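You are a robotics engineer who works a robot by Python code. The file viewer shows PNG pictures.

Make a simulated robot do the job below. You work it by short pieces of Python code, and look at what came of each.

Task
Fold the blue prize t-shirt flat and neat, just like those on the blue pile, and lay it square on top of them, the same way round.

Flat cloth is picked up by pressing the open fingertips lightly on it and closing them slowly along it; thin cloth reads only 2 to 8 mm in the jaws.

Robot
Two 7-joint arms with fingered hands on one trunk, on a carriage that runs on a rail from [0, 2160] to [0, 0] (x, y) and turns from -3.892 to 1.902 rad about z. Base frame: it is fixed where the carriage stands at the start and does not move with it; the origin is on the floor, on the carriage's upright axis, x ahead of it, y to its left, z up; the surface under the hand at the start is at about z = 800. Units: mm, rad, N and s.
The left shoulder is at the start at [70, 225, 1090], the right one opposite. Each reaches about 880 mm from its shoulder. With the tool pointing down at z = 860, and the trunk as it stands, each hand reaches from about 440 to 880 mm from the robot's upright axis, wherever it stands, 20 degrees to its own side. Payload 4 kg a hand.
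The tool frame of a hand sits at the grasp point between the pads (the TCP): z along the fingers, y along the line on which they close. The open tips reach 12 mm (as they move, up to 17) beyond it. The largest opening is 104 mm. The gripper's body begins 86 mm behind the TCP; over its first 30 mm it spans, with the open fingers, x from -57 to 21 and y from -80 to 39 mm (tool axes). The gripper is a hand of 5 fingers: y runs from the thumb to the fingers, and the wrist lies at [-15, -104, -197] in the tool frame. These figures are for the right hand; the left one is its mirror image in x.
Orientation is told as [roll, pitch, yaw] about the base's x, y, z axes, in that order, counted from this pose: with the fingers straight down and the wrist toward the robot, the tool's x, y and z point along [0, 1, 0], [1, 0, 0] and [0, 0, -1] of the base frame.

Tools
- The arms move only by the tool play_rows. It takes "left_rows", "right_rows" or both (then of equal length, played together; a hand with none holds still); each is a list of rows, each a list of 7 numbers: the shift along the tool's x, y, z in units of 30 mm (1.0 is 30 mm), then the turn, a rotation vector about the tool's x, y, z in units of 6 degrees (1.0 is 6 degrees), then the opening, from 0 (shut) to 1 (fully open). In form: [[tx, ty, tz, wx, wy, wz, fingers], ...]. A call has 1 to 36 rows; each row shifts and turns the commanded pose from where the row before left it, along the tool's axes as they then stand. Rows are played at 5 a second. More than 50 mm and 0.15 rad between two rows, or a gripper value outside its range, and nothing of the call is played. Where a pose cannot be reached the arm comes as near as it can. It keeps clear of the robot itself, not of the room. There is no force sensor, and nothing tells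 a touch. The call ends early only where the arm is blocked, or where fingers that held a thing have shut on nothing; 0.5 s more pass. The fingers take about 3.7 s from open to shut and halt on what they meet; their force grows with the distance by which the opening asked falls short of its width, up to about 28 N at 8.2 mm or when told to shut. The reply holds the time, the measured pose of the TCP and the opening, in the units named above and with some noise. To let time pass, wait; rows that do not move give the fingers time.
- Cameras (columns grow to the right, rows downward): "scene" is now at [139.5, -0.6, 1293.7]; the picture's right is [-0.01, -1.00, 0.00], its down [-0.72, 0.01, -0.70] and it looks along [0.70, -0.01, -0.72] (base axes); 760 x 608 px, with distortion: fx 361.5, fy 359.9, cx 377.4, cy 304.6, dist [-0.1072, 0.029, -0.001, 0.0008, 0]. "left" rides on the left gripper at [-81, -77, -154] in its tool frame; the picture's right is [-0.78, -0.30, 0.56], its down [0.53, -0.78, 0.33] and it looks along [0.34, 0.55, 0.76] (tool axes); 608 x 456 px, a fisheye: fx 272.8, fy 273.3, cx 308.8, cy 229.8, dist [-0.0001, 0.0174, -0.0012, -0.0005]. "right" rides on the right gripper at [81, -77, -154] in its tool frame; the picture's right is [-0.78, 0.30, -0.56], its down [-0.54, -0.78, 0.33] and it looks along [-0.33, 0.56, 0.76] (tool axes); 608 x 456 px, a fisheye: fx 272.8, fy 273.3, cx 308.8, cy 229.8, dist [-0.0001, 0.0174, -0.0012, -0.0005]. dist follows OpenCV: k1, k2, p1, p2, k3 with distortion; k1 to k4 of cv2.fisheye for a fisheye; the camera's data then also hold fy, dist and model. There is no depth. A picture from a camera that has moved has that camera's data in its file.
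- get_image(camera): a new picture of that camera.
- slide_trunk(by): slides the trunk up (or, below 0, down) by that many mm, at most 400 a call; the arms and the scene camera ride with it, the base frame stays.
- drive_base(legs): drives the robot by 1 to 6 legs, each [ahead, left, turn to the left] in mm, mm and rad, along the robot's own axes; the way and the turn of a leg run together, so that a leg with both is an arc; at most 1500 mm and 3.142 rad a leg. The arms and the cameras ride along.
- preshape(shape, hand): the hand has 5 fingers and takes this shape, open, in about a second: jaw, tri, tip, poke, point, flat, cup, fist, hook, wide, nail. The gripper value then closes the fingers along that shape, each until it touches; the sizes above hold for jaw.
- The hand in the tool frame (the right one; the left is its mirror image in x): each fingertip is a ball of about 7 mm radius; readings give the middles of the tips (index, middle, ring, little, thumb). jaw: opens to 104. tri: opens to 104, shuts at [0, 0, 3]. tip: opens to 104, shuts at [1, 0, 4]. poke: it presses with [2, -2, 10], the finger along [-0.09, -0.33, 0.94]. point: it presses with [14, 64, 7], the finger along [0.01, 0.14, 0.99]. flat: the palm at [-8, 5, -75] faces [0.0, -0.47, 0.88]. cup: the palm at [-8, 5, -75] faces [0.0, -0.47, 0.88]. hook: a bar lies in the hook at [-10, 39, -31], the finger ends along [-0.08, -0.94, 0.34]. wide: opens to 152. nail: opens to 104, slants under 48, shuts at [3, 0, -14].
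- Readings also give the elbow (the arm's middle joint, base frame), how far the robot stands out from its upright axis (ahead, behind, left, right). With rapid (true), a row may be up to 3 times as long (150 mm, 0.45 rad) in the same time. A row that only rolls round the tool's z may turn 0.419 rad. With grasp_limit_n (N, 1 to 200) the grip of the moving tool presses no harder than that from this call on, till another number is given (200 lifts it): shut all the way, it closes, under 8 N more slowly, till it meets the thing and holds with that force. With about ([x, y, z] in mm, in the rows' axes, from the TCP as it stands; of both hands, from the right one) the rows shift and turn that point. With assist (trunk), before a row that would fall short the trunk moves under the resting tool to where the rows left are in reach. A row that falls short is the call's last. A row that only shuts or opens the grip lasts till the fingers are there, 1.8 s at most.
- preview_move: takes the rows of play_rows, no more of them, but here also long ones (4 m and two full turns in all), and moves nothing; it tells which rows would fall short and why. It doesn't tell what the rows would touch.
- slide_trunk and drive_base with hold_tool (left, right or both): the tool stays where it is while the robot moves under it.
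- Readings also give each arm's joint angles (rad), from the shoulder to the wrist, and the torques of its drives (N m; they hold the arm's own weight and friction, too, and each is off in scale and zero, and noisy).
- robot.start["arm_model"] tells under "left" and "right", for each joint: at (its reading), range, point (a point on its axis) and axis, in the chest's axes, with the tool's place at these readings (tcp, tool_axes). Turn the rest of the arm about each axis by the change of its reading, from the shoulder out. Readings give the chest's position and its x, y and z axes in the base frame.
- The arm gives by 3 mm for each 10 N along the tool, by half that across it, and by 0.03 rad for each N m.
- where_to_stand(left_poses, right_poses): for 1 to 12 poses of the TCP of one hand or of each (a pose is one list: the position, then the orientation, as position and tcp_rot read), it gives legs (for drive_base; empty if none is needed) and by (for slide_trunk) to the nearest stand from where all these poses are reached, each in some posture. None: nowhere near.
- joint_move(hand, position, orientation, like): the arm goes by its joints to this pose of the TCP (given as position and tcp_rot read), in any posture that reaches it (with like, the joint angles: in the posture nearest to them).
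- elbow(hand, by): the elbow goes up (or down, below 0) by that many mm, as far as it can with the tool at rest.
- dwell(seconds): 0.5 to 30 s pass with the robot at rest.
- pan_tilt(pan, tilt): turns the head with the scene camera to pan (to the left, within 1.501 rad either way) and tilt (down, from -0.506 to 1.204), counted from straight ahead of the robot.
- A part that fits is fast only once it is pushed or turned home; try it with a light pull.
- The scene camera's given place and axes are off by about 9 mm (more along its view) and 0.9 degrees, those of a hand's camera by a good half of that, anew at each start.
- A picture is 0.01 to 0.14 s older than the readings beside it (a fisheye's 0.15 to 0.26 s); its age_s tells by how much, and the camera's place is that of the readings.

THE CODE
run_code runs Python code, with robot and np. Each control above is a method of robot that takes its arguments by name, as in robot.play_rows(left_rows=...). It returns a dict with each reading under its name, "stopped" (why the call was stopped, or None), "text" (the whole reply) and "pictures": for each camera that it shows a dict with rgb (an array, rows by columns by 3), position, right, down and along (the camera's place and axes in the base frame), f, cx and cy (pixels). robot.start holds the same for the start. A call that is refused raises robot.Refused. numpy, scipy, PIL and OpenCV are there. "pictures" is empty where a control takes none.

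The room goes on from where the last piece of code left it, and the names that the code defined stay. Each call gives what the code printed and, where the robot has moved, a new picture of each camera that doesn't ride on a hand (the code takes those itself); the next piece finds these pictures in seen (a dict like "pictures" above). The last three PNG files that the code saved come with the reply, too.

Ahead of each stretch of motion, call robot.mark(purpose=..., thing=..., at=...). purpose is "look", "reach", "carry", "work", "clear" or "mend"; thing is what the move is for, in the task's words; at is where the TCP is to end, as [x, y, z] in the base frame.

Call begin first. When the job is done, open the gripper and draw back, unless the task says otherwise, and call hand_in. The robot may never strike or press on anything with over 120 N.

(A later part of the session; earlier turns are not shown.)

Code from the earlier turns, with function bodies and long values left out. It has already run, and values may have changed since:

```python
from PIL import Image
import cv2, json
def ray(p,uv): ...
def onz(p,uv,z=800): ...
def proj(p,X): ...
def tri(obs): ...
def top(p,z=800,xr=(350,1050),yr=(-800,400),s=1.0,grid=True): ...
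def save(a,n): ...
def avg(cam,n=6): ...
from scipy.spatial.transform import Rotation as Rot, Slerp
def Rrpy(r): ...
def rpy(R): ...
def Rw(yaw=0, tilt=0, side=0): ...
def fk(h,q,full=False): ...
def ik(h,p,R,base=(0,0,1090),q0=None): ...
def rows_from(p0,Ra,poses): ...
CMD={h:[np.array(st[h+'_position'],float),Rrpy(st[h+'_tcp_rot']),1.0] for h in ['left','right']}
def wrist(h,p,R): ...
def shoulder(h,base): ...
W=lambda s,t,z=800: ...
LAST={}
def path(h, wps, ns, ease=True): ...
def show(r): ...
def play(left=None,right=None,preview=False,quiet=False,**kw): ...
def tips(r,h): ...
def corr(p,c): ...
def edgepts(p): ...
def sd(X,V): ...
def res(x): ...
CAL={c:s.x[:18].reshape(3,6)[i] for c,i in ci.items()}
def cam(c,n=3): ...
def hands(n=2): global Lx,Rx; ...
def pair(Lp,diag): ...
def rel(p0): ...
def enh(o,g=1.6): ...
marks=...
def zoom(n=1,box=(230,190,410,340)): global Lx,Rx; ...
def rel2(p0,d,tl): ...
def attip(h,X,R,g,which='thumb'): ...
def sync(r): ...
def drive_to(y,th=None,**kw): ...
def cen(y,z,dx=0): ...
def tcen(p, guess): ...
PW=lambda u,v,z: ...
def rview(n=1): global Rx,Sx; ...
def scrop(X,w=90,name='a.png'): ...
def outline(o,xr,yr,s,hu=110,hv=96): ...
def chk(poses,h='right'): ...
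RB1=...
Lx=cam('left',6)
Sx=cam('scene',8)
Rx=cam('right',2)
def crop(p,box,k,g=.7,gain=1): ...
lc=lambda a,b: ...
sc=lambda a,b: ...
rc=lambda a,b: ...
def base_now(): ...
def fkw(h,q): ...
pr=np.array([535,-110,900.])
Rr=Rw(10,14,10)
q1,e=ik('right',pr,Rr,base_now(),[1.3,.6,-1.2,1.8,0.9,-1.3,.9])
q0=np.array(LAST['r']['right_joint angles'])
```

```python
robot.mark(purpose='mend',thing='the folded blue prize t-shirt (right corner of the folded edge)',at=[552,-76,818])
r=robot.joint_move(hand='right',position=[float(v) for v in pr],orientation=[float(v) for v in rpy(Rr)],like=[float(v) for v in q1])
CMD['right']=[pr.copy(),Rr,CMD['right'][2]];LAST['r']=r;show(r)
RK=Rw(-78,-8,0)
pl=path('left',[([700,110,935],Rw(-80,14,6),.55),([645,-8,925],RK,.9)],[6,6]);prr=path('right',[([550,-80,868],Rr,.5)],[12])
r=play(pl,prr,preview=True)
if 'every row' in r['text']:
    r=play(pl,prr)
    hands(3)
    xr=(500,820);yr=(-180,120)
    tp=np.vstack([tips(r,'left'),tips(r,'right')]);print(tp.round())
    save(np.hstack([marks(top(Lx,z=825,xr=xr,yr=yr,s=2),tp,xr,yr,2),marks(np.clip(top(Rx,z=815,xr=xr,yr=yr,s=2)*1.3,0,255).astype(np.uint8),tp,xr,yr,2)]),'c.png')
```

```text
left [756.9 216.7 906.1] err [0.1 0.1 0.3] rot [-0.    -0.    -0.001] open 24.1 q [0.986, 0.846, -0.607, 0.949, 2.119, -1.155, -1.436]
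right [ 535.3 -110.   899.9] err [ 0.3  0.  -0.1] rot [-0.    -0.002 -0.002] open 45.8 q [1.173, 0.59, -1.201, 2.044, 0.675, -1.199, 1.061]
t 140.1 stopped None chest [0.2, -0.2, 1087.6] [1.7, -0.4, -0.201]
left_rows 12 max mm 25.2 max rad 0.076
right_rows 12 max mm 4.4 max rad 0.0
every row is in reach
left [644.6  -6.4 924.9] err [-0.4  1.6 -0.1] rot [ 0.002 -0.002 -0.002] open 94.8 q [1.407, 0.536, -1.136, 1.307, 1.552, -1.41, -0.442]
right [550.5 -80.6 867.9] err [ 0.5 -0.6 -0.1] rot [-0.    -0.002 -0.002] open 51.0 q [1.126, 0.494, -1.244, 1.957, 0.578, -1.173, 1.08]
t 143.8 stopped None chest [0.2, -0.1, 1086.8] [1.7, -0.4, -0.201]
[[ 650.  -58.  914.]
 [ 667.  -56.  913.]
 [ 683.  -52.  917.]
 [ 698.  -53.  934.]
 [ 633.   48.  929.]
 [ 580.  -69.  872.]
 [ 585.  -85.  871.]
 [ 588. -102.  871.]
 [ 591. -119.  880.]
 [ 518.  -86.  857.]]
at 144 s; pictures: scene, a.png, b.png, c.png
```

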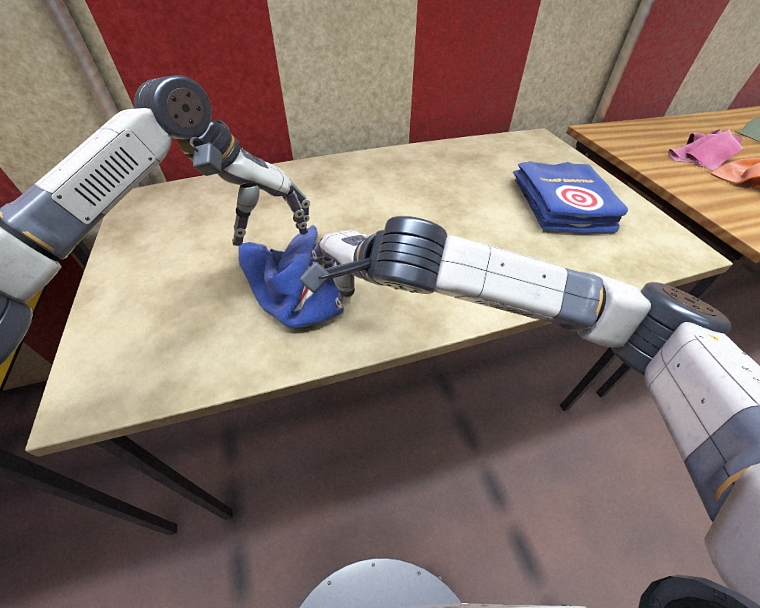

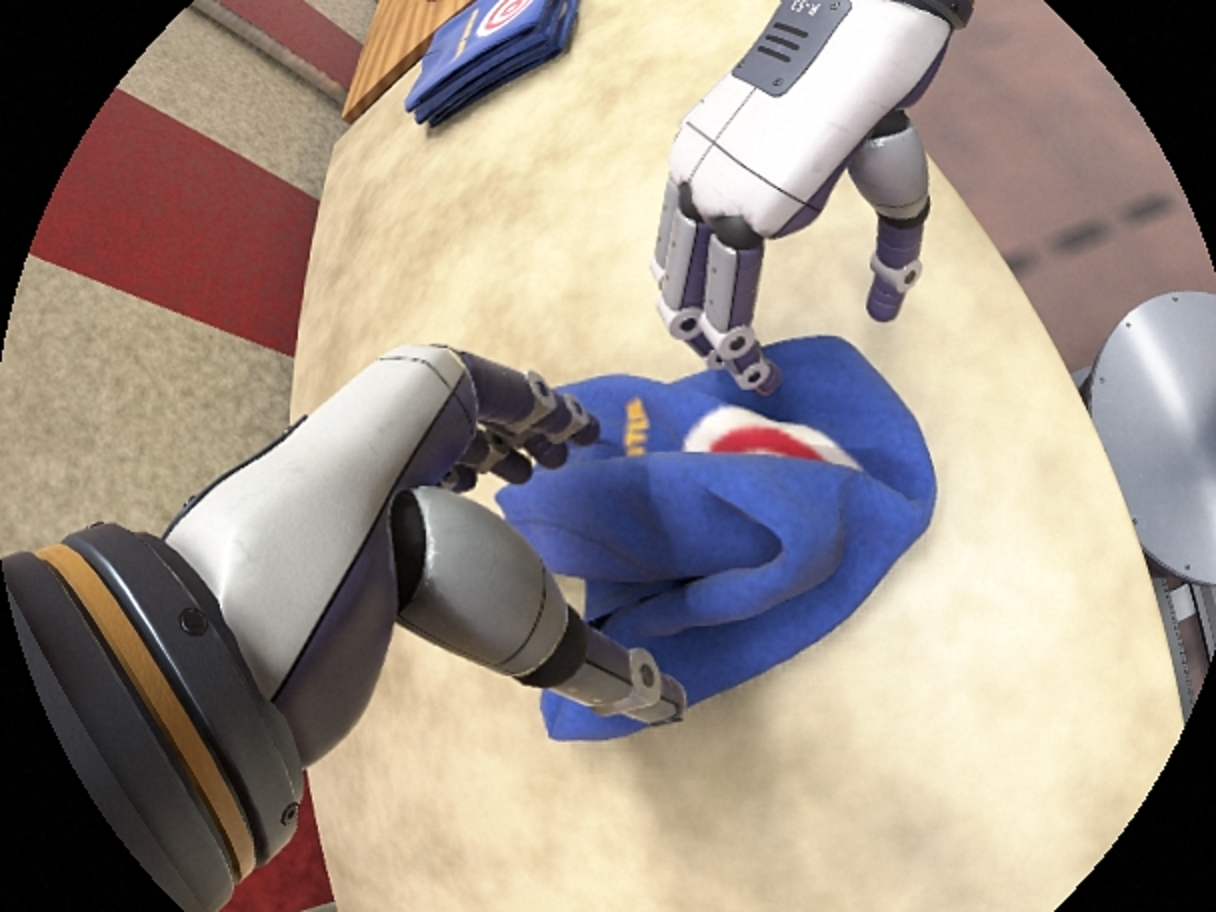

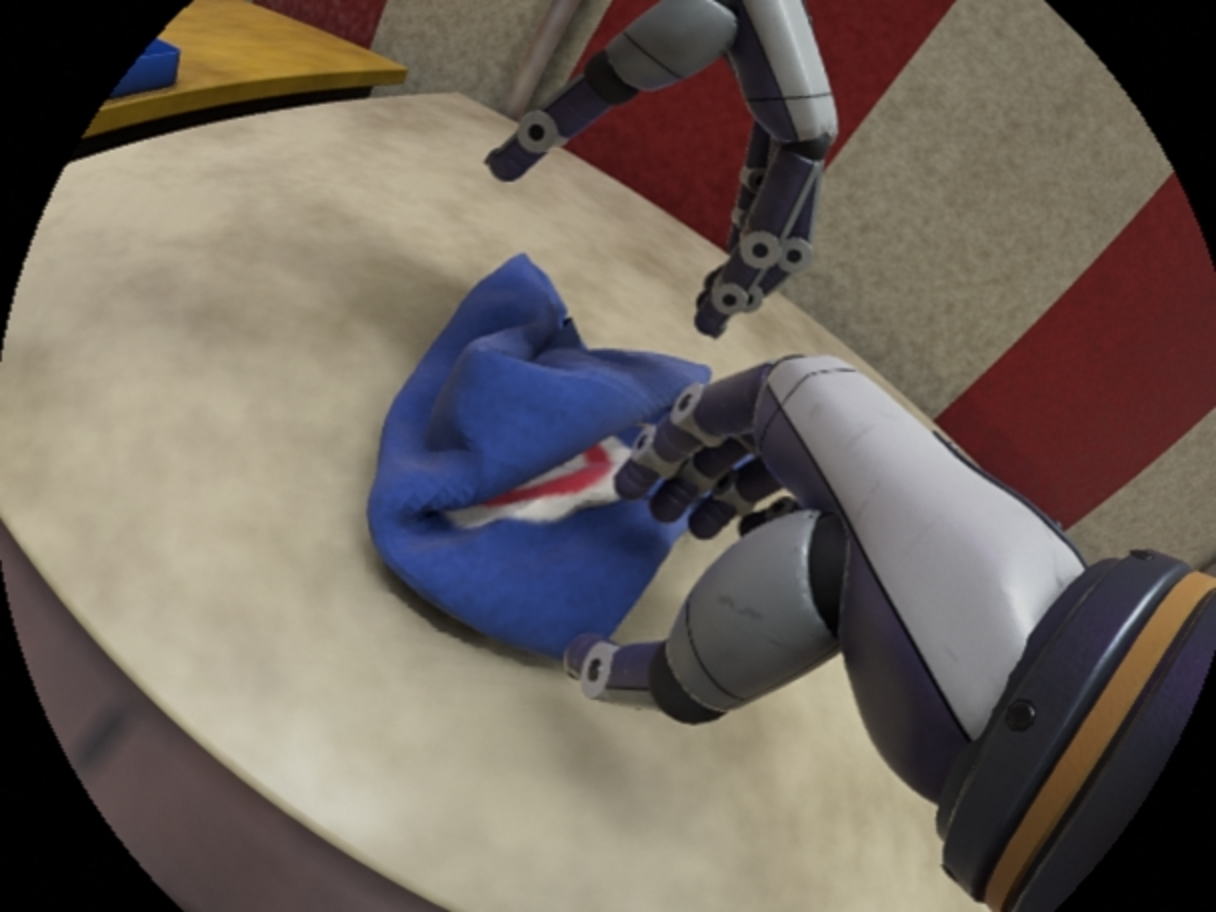

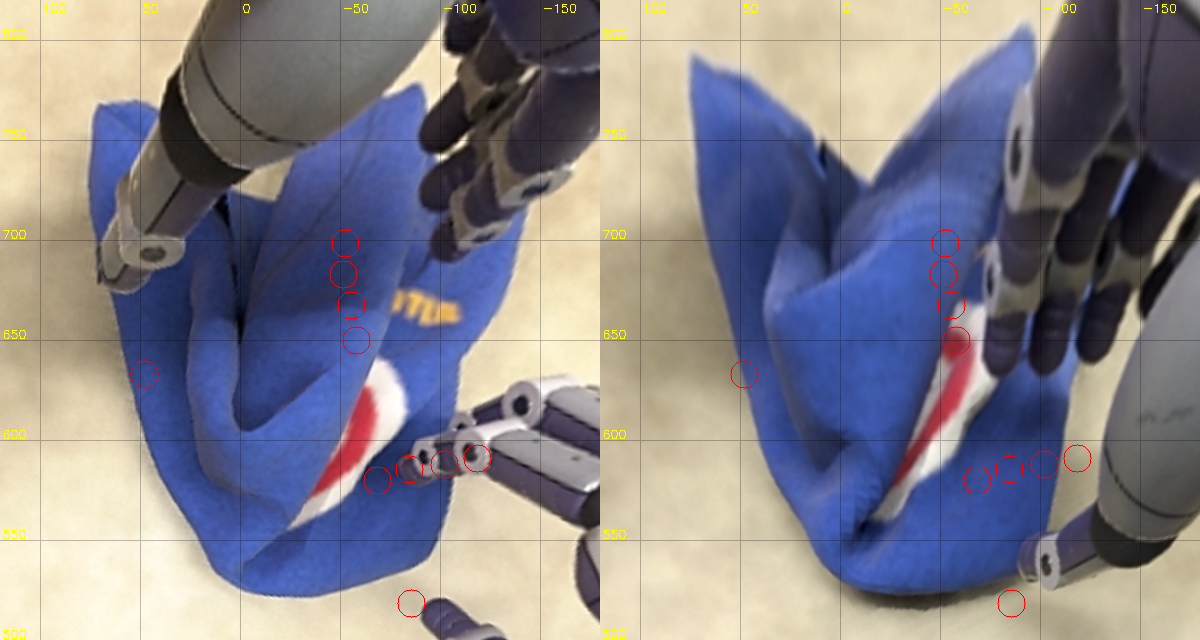

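```python
LB0=corr(robot.start['pictures']['scene'],CAL['scene']) if False else None
Sx=cam('scene',4)
h2=lambda a,b:(a/2-.25,b/2-.25)
for n,o in [('apex',[(Lx,h2(795,552)),(Rx,h2(472,350))]),('ridge end',[(Lx,h2(700,484)),(Rx,h2(560,368))]),('hem rim',[(Lx,h2(690,590)),(Rx,h2(505,335))]),('BR',[(Lx,h2(845,338)),(Rx,h2(600,655))]),('dimple',[(Lx,h2(845,490)),(Rx,h2(465,450))])]:
    X,e=tri(o);print(n,X.round(),np.round(e,1))
def ov(p,pts,k=2,gain=1):
    o=np.clip(np.array(Image.fromarray(p['rgb']).resize((p['rgb'].shape[1]*k,p['rgb'].shape[0]*k),Image.BICUBIC))*gain,0,255).astype(np.uint8).copy()
    for X in pts:
        u=proj(p,X)[0];rad=7/np.linalg.norm(X-p['position'])*p['f']*k
        cv2.circle(o,(int((u[0]+.5)*k),int((u[1]+.5)*k)),int(rad),(255,255,0),1)
    return o
RU=Rw(-106,0,48);pU=np.array([611,-7,863.]);w=.56*52+7
pts=[pU+RU@np.array(t) for t in [(-6,w,4),(11,w,4),(27,w,0),(0,-w,3)]];print(np.round(pts))
save(ov(Lx,pts,3)[500:1200,750:1500],'a.png');save(ov(Rx,pts,3,1.4)[350:1050,500:1250],'b.png')
```

```text
apex [590.   9. 873.] [0.2 0.2]
ridge end [618. -26. 873.] [5.5 5.5]
hem rim [645.  12. 850.] [3.7 3.7]
BR [539. -97. 822.] [3.9 3.9]
dimple [565. -12. 852.] [0.2 0.2]
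[[600. -41. 856.]
 [611. -45. 868.]
 [618. -47. 883.]
 [623.  27. 861.]]
at 144 s; pictures: a.png, b.png
```

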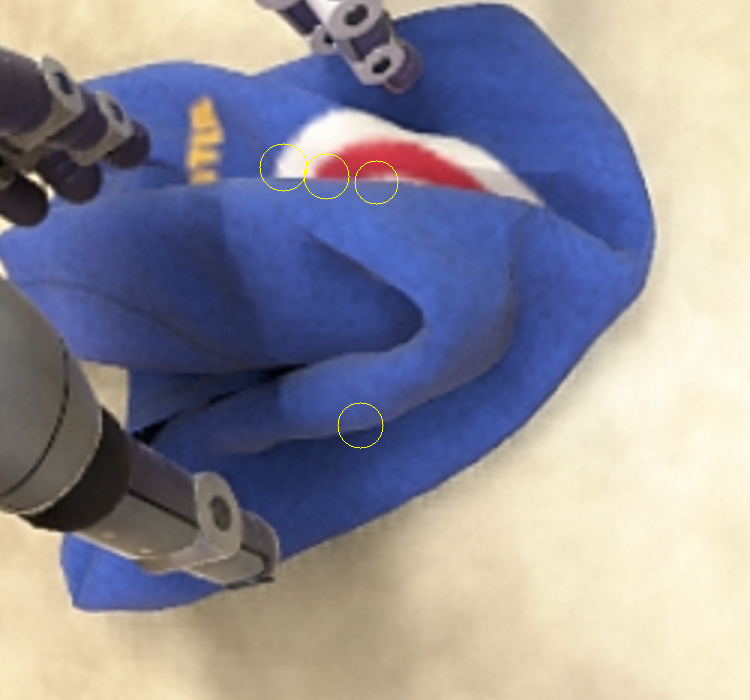

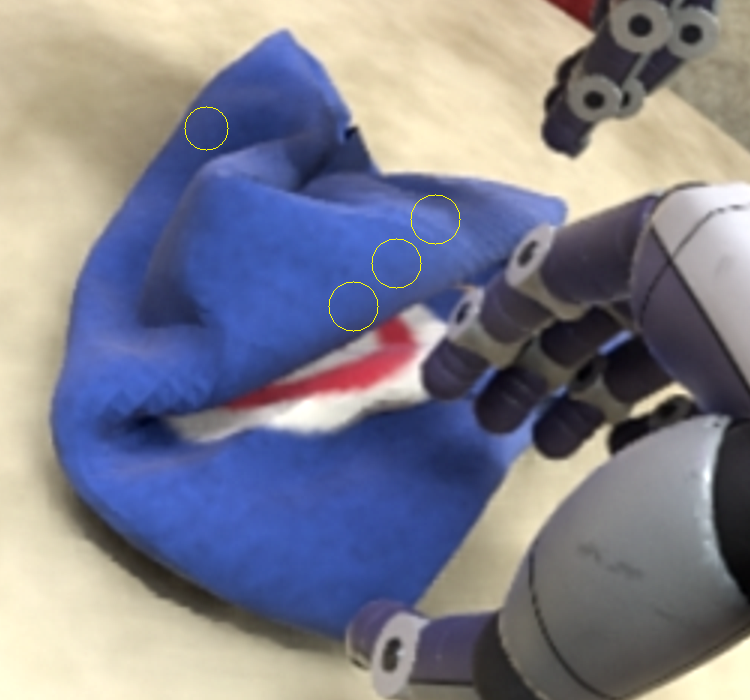

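```python
RU=Rw(-104,0,46);pU=np.array([600,-5,849.])
pl=path('left',[([590,-2,915],Rw(-95,-3,28),.7),(pU-45*RU[:,2]+[0,0,8],RU,.63),(pU,RU,.63)],[6,4,4]);prr=path('right',[([540,-128,878],Rr,.5),([540,-128,878],Rr,.5)],[4,10])
r=play(pl,prr,preview=True)
if 'every row' in r['text']:
    robot.mark(purpose='mend',thing='the folded blue prize t-shirt (left corner of the folded edge)',at=[float(v) for v in pU])
    r=play(pl,prr)
    hands(1)
```

```text
left_rows 14 max mm 14.7 max rad 0.112
right_rows 14 max mm 16.5 max rad 0.0
every row is in reach
left [600.3  -4.2 848.2] err [ 0.3  0.8 -0.8] rot [-0.001 -0.003  0.002] open 67.6 q [1.009, 0.899, -1.155, 1.958, 1.075, -0.686, -0.846]
right [ 540.9 -128.1  878.3] err [ 0.9 -0.1  0.3] rot [ 0.    -0.004 -0.002] open 51.0 q [1.121, 0.634, -1.197, 2.023, 0.658, -1.133, 1.021]
t 147.0 stopped None chest [0.2, -0.2, 1086.8] [1.7, -0.4, -0.201]
at 147 s; pictures: scene, a.png, b.png
```

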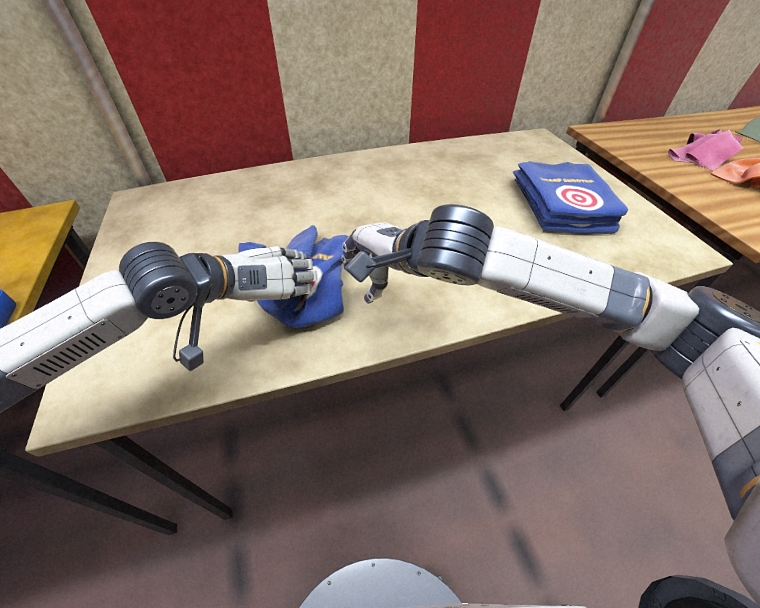

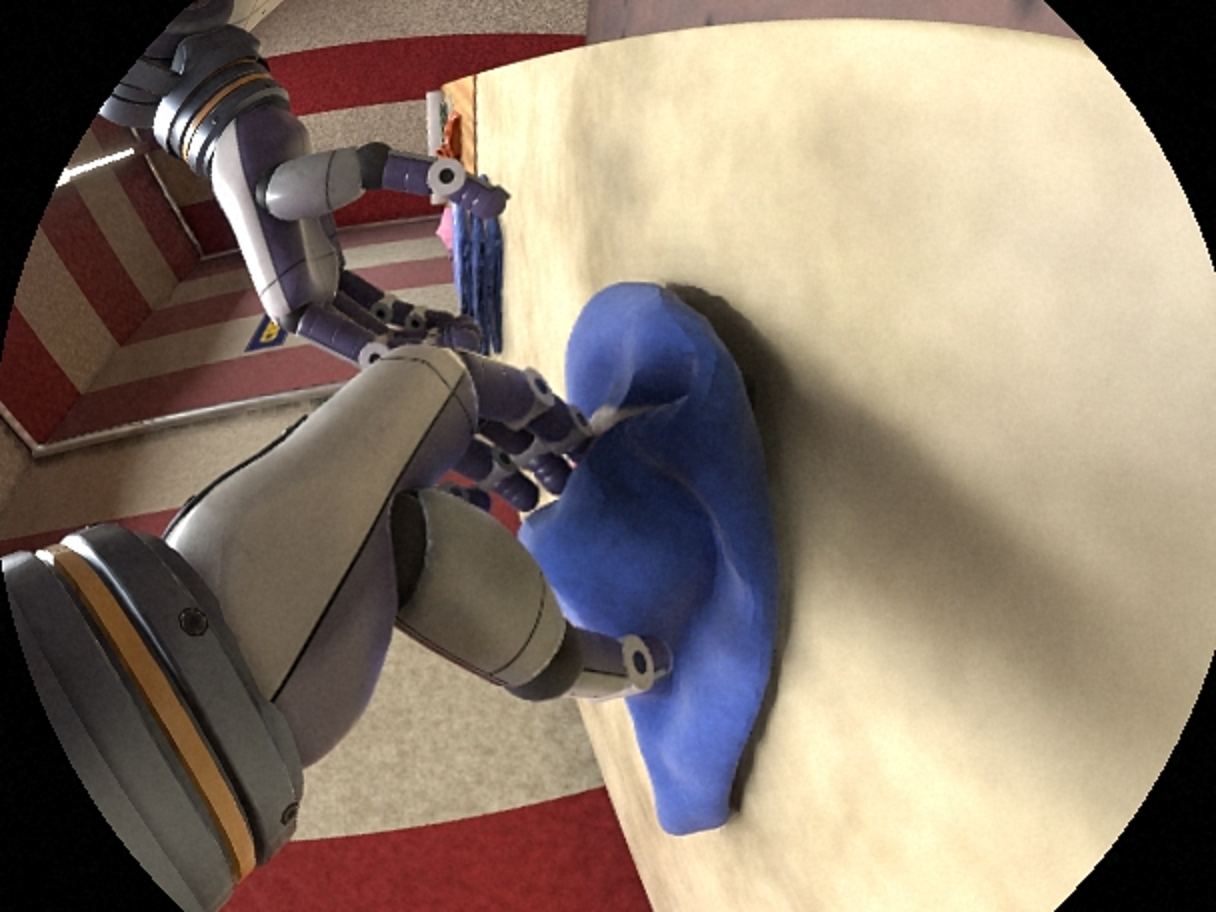

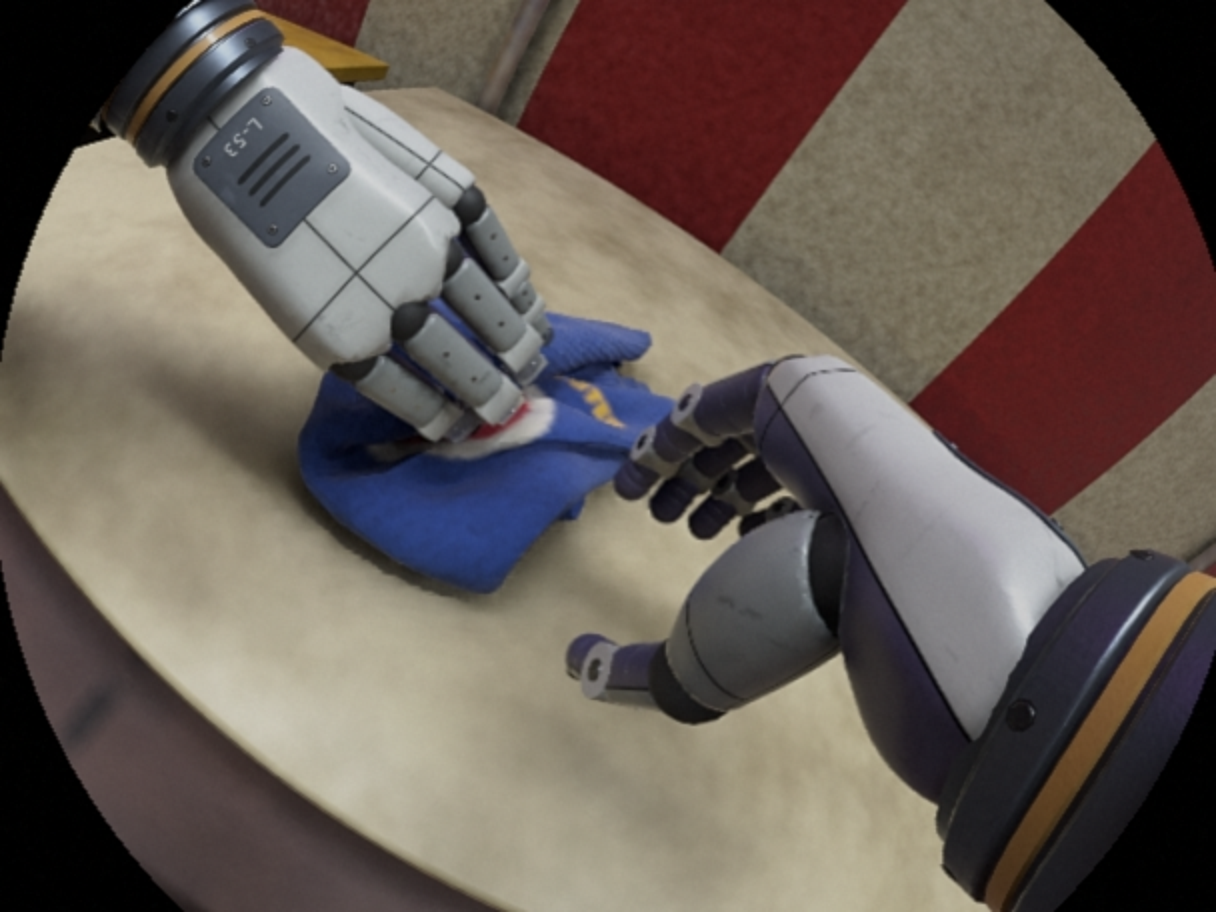

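```python
pl=path('left',[(pU+[1,2,0],RU,.1),(pU+[1,2,0],RU,0)],[9,3],ease=False)
r=play(pl,None,grasp_limit_n=16);print(r['left_fingertips'])
if r['left_opening']>3:
    RLc=Rw(-24,24,-8)
    pl=path('left',[([588,28,868],Rw(-68,10,22),0),([560,64,858],RLc,0)],[7,8]);prr=path('right',[([540,-128,878],Rr,.5),([550,-80,868],Rr,.5)],[9,6])
    r=play(pl,prr,preview=True)
    if 'every row' in r['text']:
        r=play(pl,prr);print(r['left_fingertips'])
hands(1)
```

```text
left [600.7  -2.1 848.4] err [-0.3  0.9 -0.6] rot [-0.001 -0.003  0.003] open 12.8 q [1.009, 0.904, -1.154, 1.96, 1.082, -0.682, -0.852]
right [ 540.8 -128.1  878.3] err [ 0.8 -0.1  0.3] rot [ 0.    -0.004 -0.002] open 51.0 q [1.121, 0.634, -1.197, 2.023, 0.658, -1.133, 1.021]
t 153.9 stopped None chest [0.2, -0.2, 1086.8] [1.7, -0.4, -0.201]
[[-5.6, 12.7, 4.1], [10.2, 12.3, 3.4], [28.7, 9.7, 0.3], [43.7, 11.1, -11.5], [-2.2, -6.3, 0.0]]
left_rows 15 max mm 7.1 max rad 0.117
right_rows 15 max mm 12.4 max rad 0.0
every row is in reach
left [560.2  65.8 857.5] err [ 0.2  1.8 -0.5] rot [ 0.001 -0.001  0.003] open 11.3 q [0.529, 0.995, -0.702, 2.253, 0.44, -0.955, 0.923]
right [550.1 -79.9 868.5] err [0.1 0.1 0.5] rot [-0.    -0.002 -0.002] open 51.0 q [1.126, 0.492, -1.241, 1.958, 0.578, -1.176, 1.08]
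t 157.3 stopped None chest [0.2, 0.1, 1087.0] [1.7, -0.4, -0.201]
[[-7.5, 12.6, 4.0], [10.2, 12.3, 3.4], [28.2, 9.3, 0.4], [43.0, 10.4, -12.0], [1.2, -6.3, 1.1]]
at 158 s; pictures: scene, a.png, b.png
```

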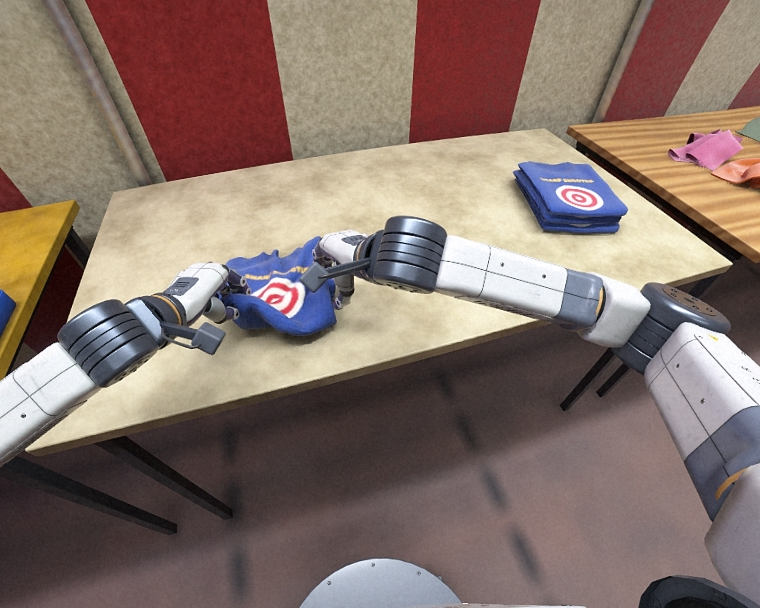

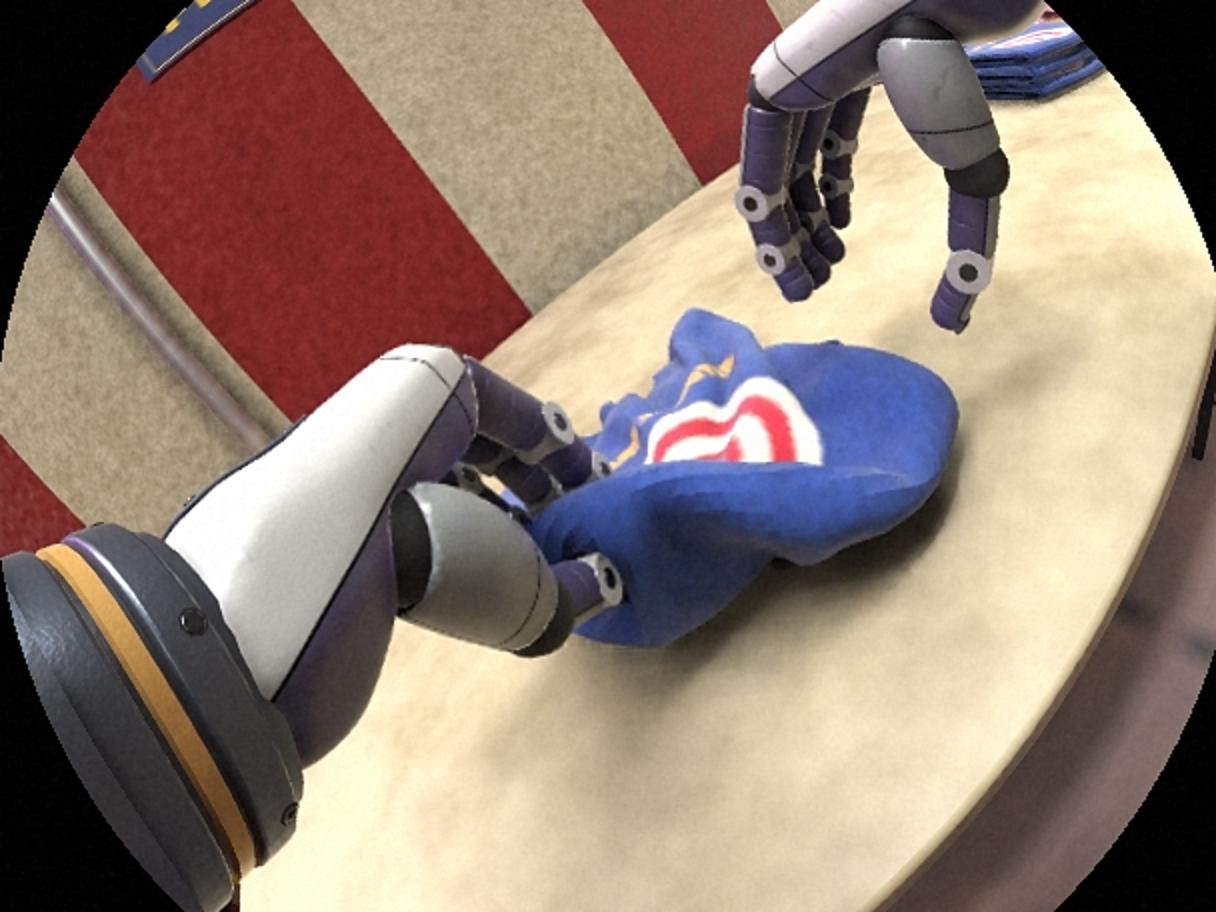

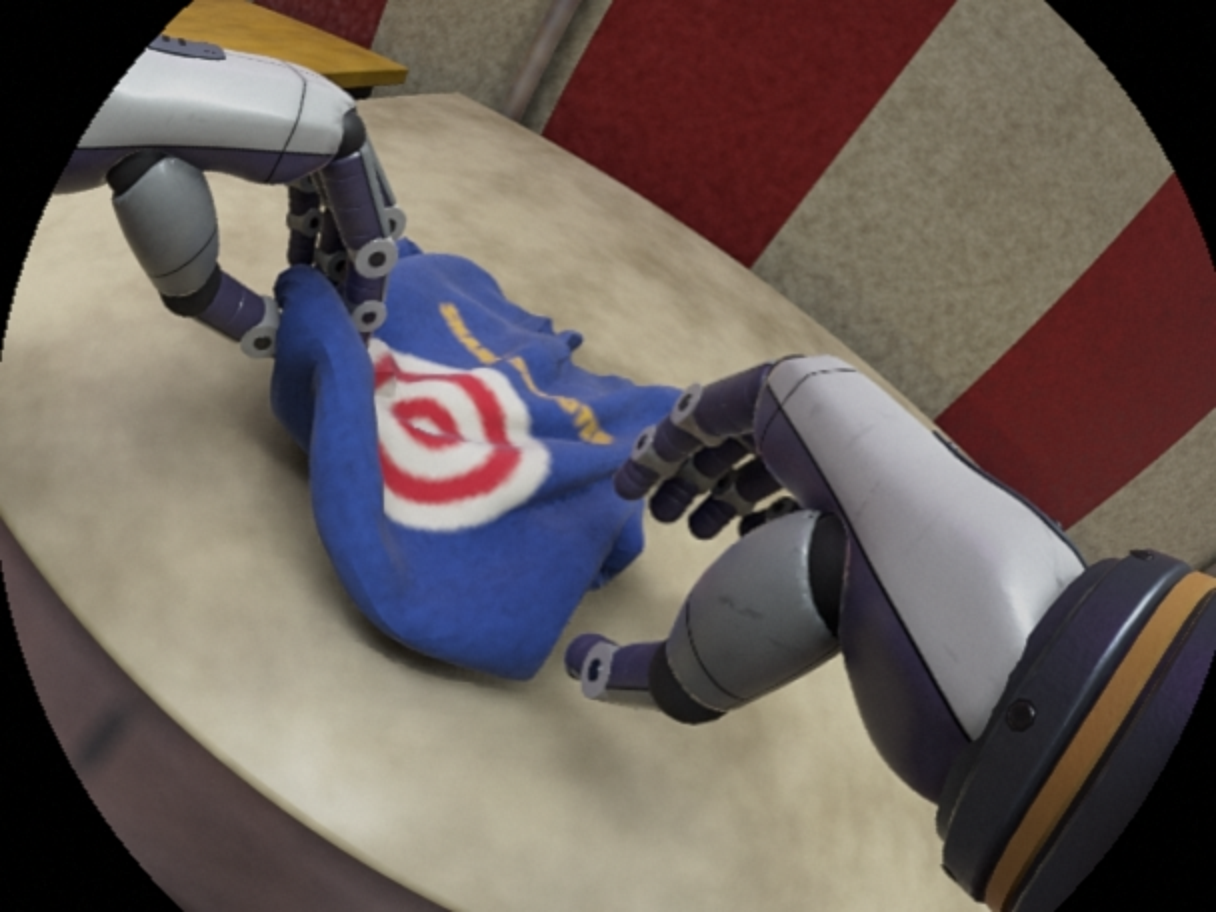

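```python
Lx=cam('left',3);Rx=cam('right',3);Sx=cam('scene',3)
xr=(480,800);yr=(-180,120)
tp=np.vstack([tips(r,'left'),tips(r,'right')])
save(np.hstack([marks(top(Sx,z=818,xr=xr,yr=yr,s=2),tp,xr,yr,2),marks(np.clip(top(Rx,z=818,xr=xr,yr=yr,s=2)*1.3,0,255).astype(np.uint8),tp,xr,yr,2)]),'c.png')
save(crop(Sx,(215,225,355,345),8,gain=1.1),'a.png')
print(tri([(Rx,h2(530,676)),(Sx,(335,322))]))
```

```text
(array([519.8588331 , -79.07528129, 814.37915065]), [1.6175783145782907, 1.6175783145782223])
at 159 s; pictures: c.png, a.png
```

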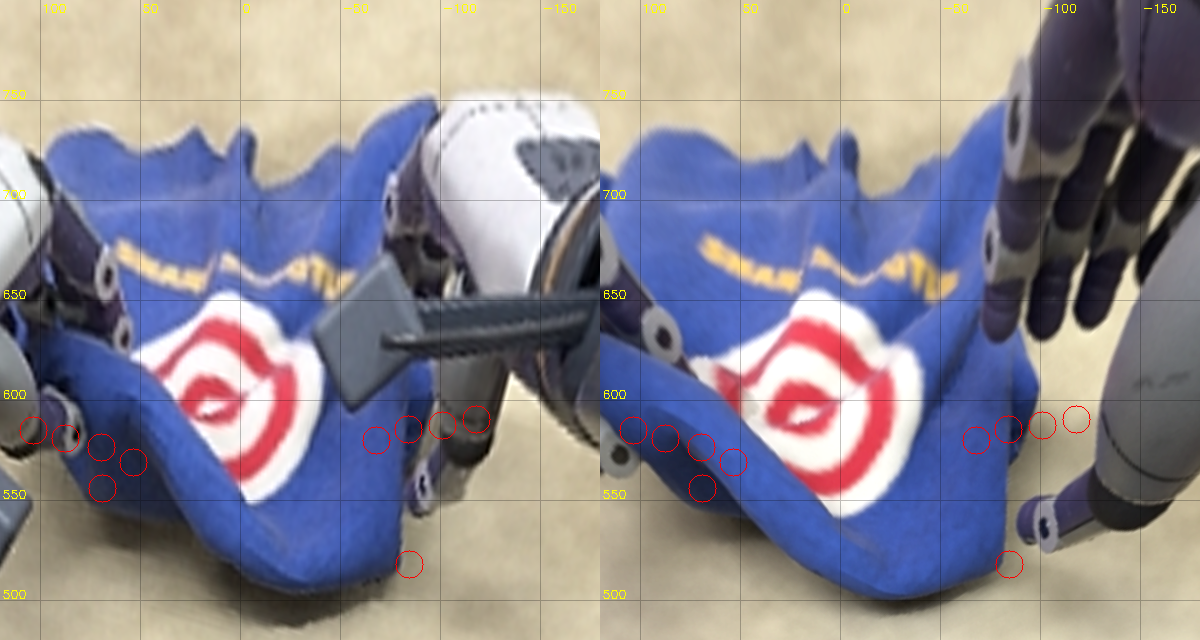

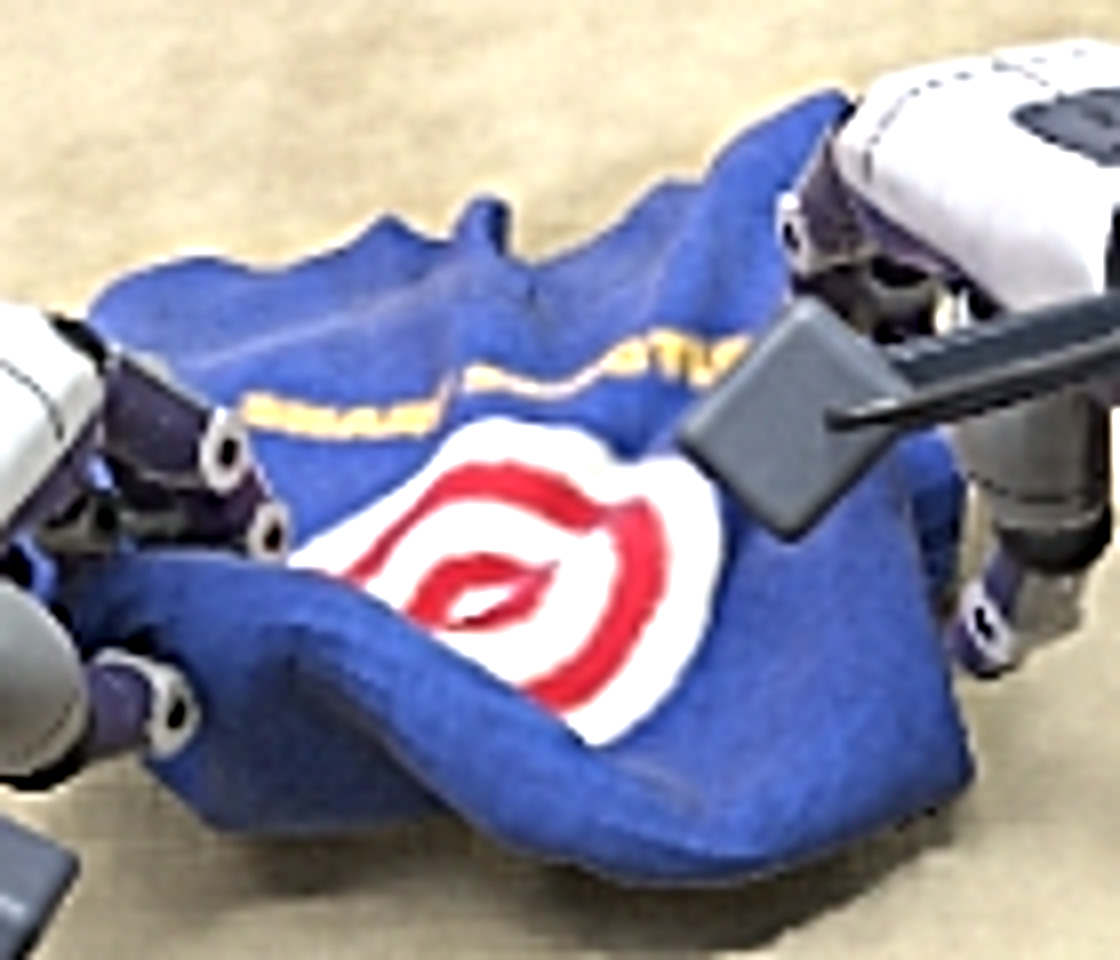

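```python
p0=np.array([527,-58,818.]);d10=np.array([np.cos(.17),np.sin(.17),0])
prA=path('right',[(p0+[0,-3,32],Rr,.5),(p0,Rr,.5)],[3,3],ease=False)
sv=list(CMD['right']);CMD['right']=[p0,Rr,.5]
prB=path('right',[(p0+8*d10+[0,0,.3],Rw(10,19,10),.33),(p0+17*d10,Rw(10,28,10),.13),(p0+18*d10,Rw(10,29,10),0)],[4,5,4],ease=False);CMD['right']=sv
r=play(None,prA+prB,preview=True)
if 'every row' in r['text']:
    robot.mark(purpose='mend',thing='the folded blue prize t-shirt (right corner of the folded edge)',at=[float(v) for v in prB[-1][0]])
    r=play(None,prA+prB,grasp_limit_n=16);print(r['right_fingertips'])
    hands(1)
```

```text
right_rows 19 max mm 14.7 max rad 0.031
every row is in reach
left [559.7  65.3 857.9] err [-0.3  1.3 -0.1] rot [-0.003  0.001  0.003] open 11.0 q [0.527, 0.997, -0.7, 2.253, 0.443, -0.949, 0.925]
right [544.7 -55.1 818.5] err [-0.  -0.1  0.5] rot [-0.002  0.002  0.001] open 11.9 q [0.899, 0.487, -1.312, 1.991, 0.038, -1.004, 1.246]
t 163.1 stopped None chest [-0.0, -0.2, 1087.0] [1.7, -0.4, -0.201]
[[5.9, 12.4, 4.0], [-11.7, 12.8, 4.3], [-28.5, 8.9, -0.6], [-43.0, 10.0, -12.4], [2.1, -5.0, 0.3]]
at 163 s; pictures: scene, a.png, b.png
```

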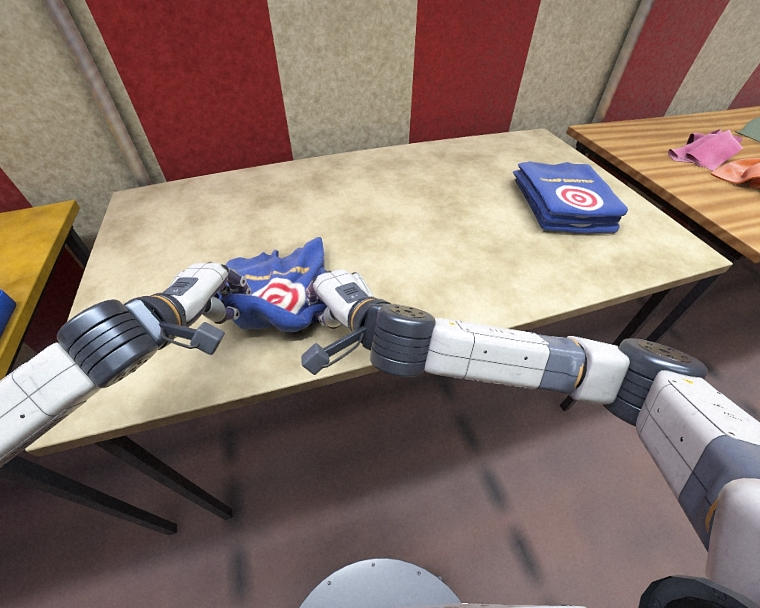

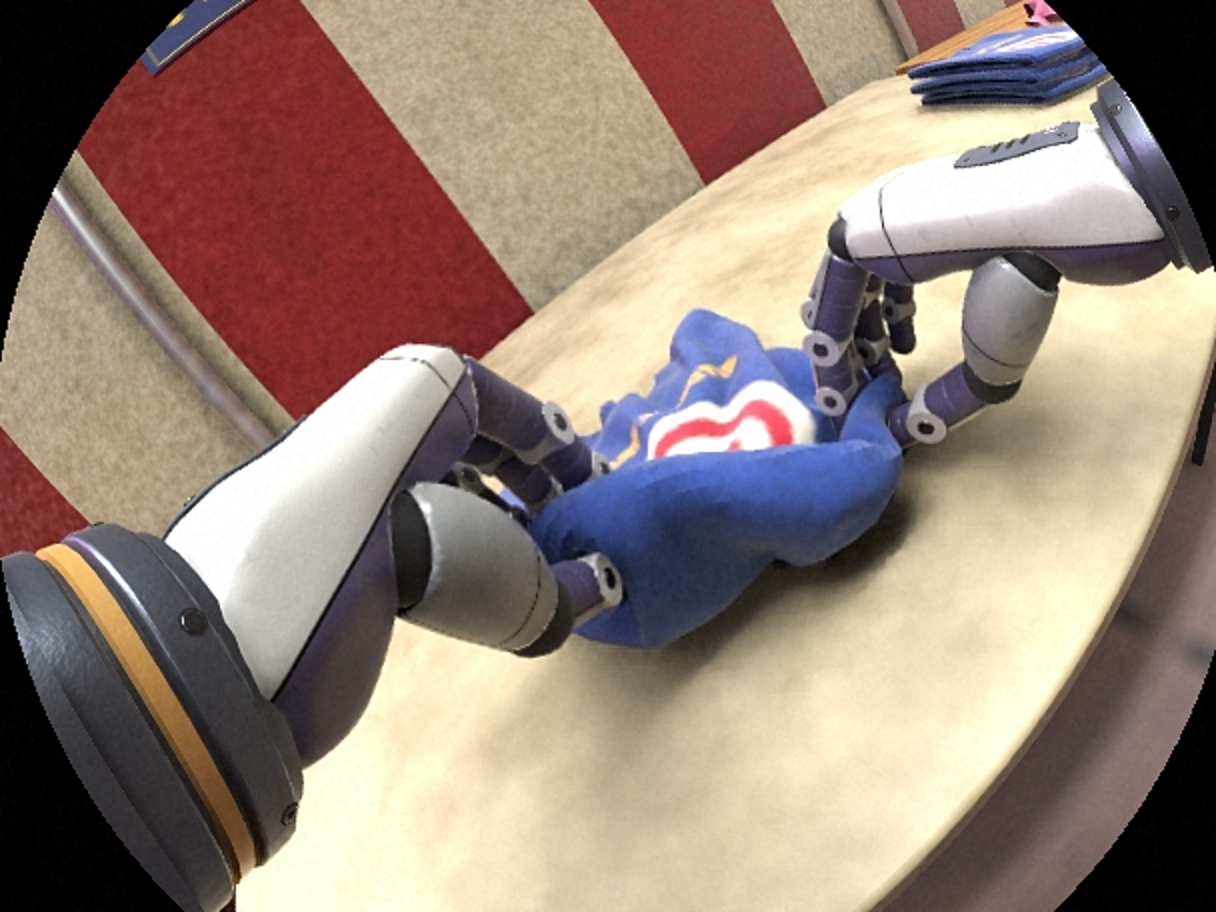

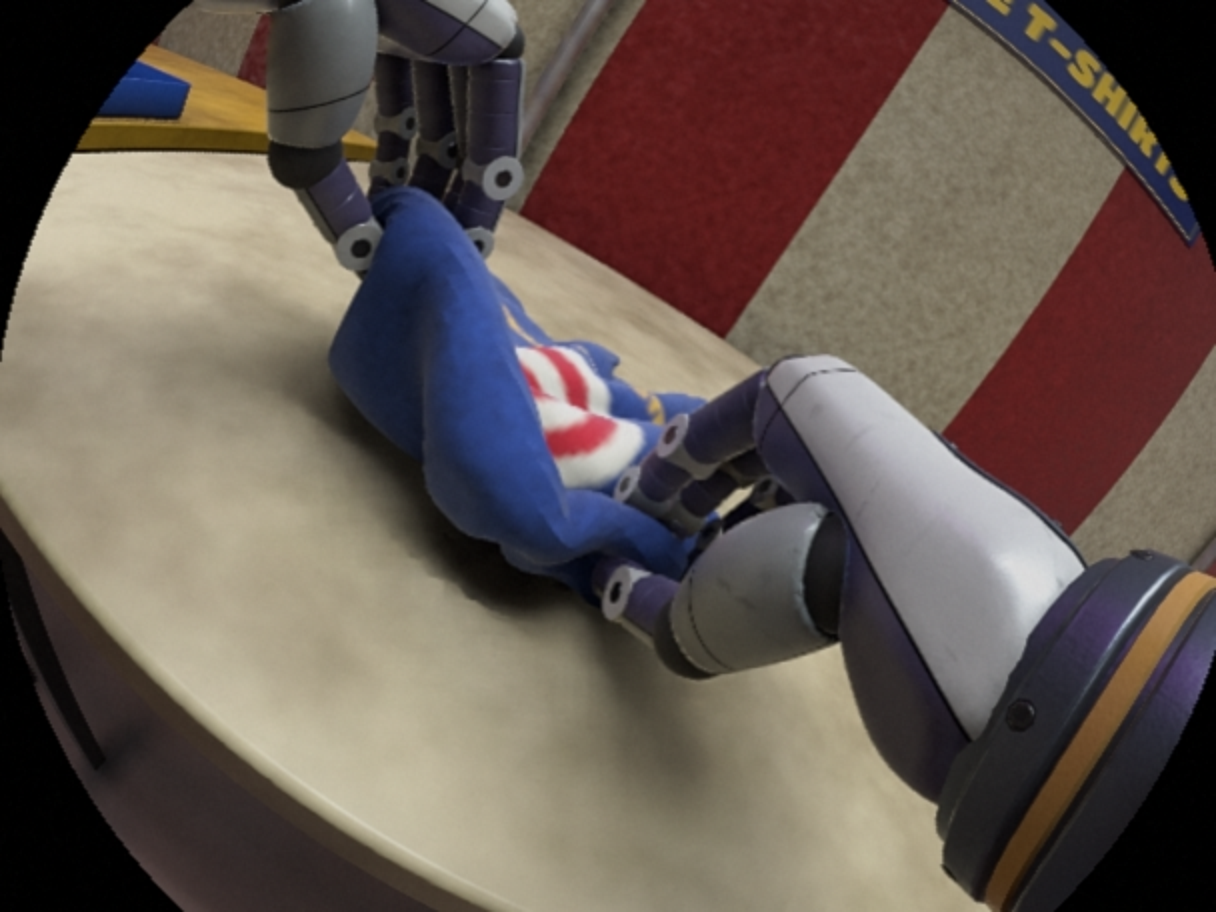

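```python
def two(c,sp,psi,tl,yin=12,sd=9):
    a_=np.radians(psi);n=np.array([-np.sin(a_),np.cos(a_),0]);c=np.array(c,float)
    return (c+n*sp/2,Rw(psi-yin,tl,-sd),0),(c-n*sp/2,Rw(psi+yin,tl,sd),0)
def two_path(ws,ns,ease=True): return path('left',[w[0] for w in ws],ns,ease),path('right',[w[1] for w in ws],ns,ease)
ws=[two([565,0,900],134,-4,24),two([610,-15,1000],139,-2,22),two([660,-40,1075],140,0,22)]
pl,prr=two_path(ws,[4,4,4])
r=play(pl,prr,preview=True)
if 'every row' in r['text']:
    robot.mark(purpose='mend',thing='the folded blue prize t-shirt (let it hang straight)',at=[float(v) for v in prr[-1][0]])
    r=play(pl,prr);print(r['left_fingertips'],r['right_fingertips'])
    hands(1);Sx=cam('scene',1);scrop([660,-40,960],110,'c.png')
```

```text
left_rows 12 max mm 35.8 max rad 0.038
right_rows 12 max mm 33.8 max rad 0.028
every row is in reach
left [ 659.7   31.3 1074.6] err [-0.3  1.3 -0.4] rot [ 0.001 -0.002  0.002] open 11.0 q [1.218, 0.63, -0.681, 1.885, 0.695, -1.518, 0.82]
right [ 660.5 -110.  1075.4] err [ 0.5 -0.   0.4] rot [-0.004 -0.001 -0.005] open 11.0 q [1.478, 0.37, -1.049, 1.552, 0.92, -1.157, 0.724]
t 166.0 stopped None chest [0.2, -0.2, 1087.6] [1.7, -0.4, -0.201]
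[[-7.5, 12.6, 4.0], [10.2, 12.3, 3.4], [28.2, 9.3, 0.4], [43.0, 10.4, -12.0], [1.2, -6.3, 1.1]] [[5.8, 11.8, 3.6], [-11.4, 12.0, 3.5], [-27.9, 7.8, 0.2], [-43.0, 10.0, -12.4], [1.7, -6.2, -0.4]]
at 167 s; pictures: scene, a.png, b.png, c.png
```

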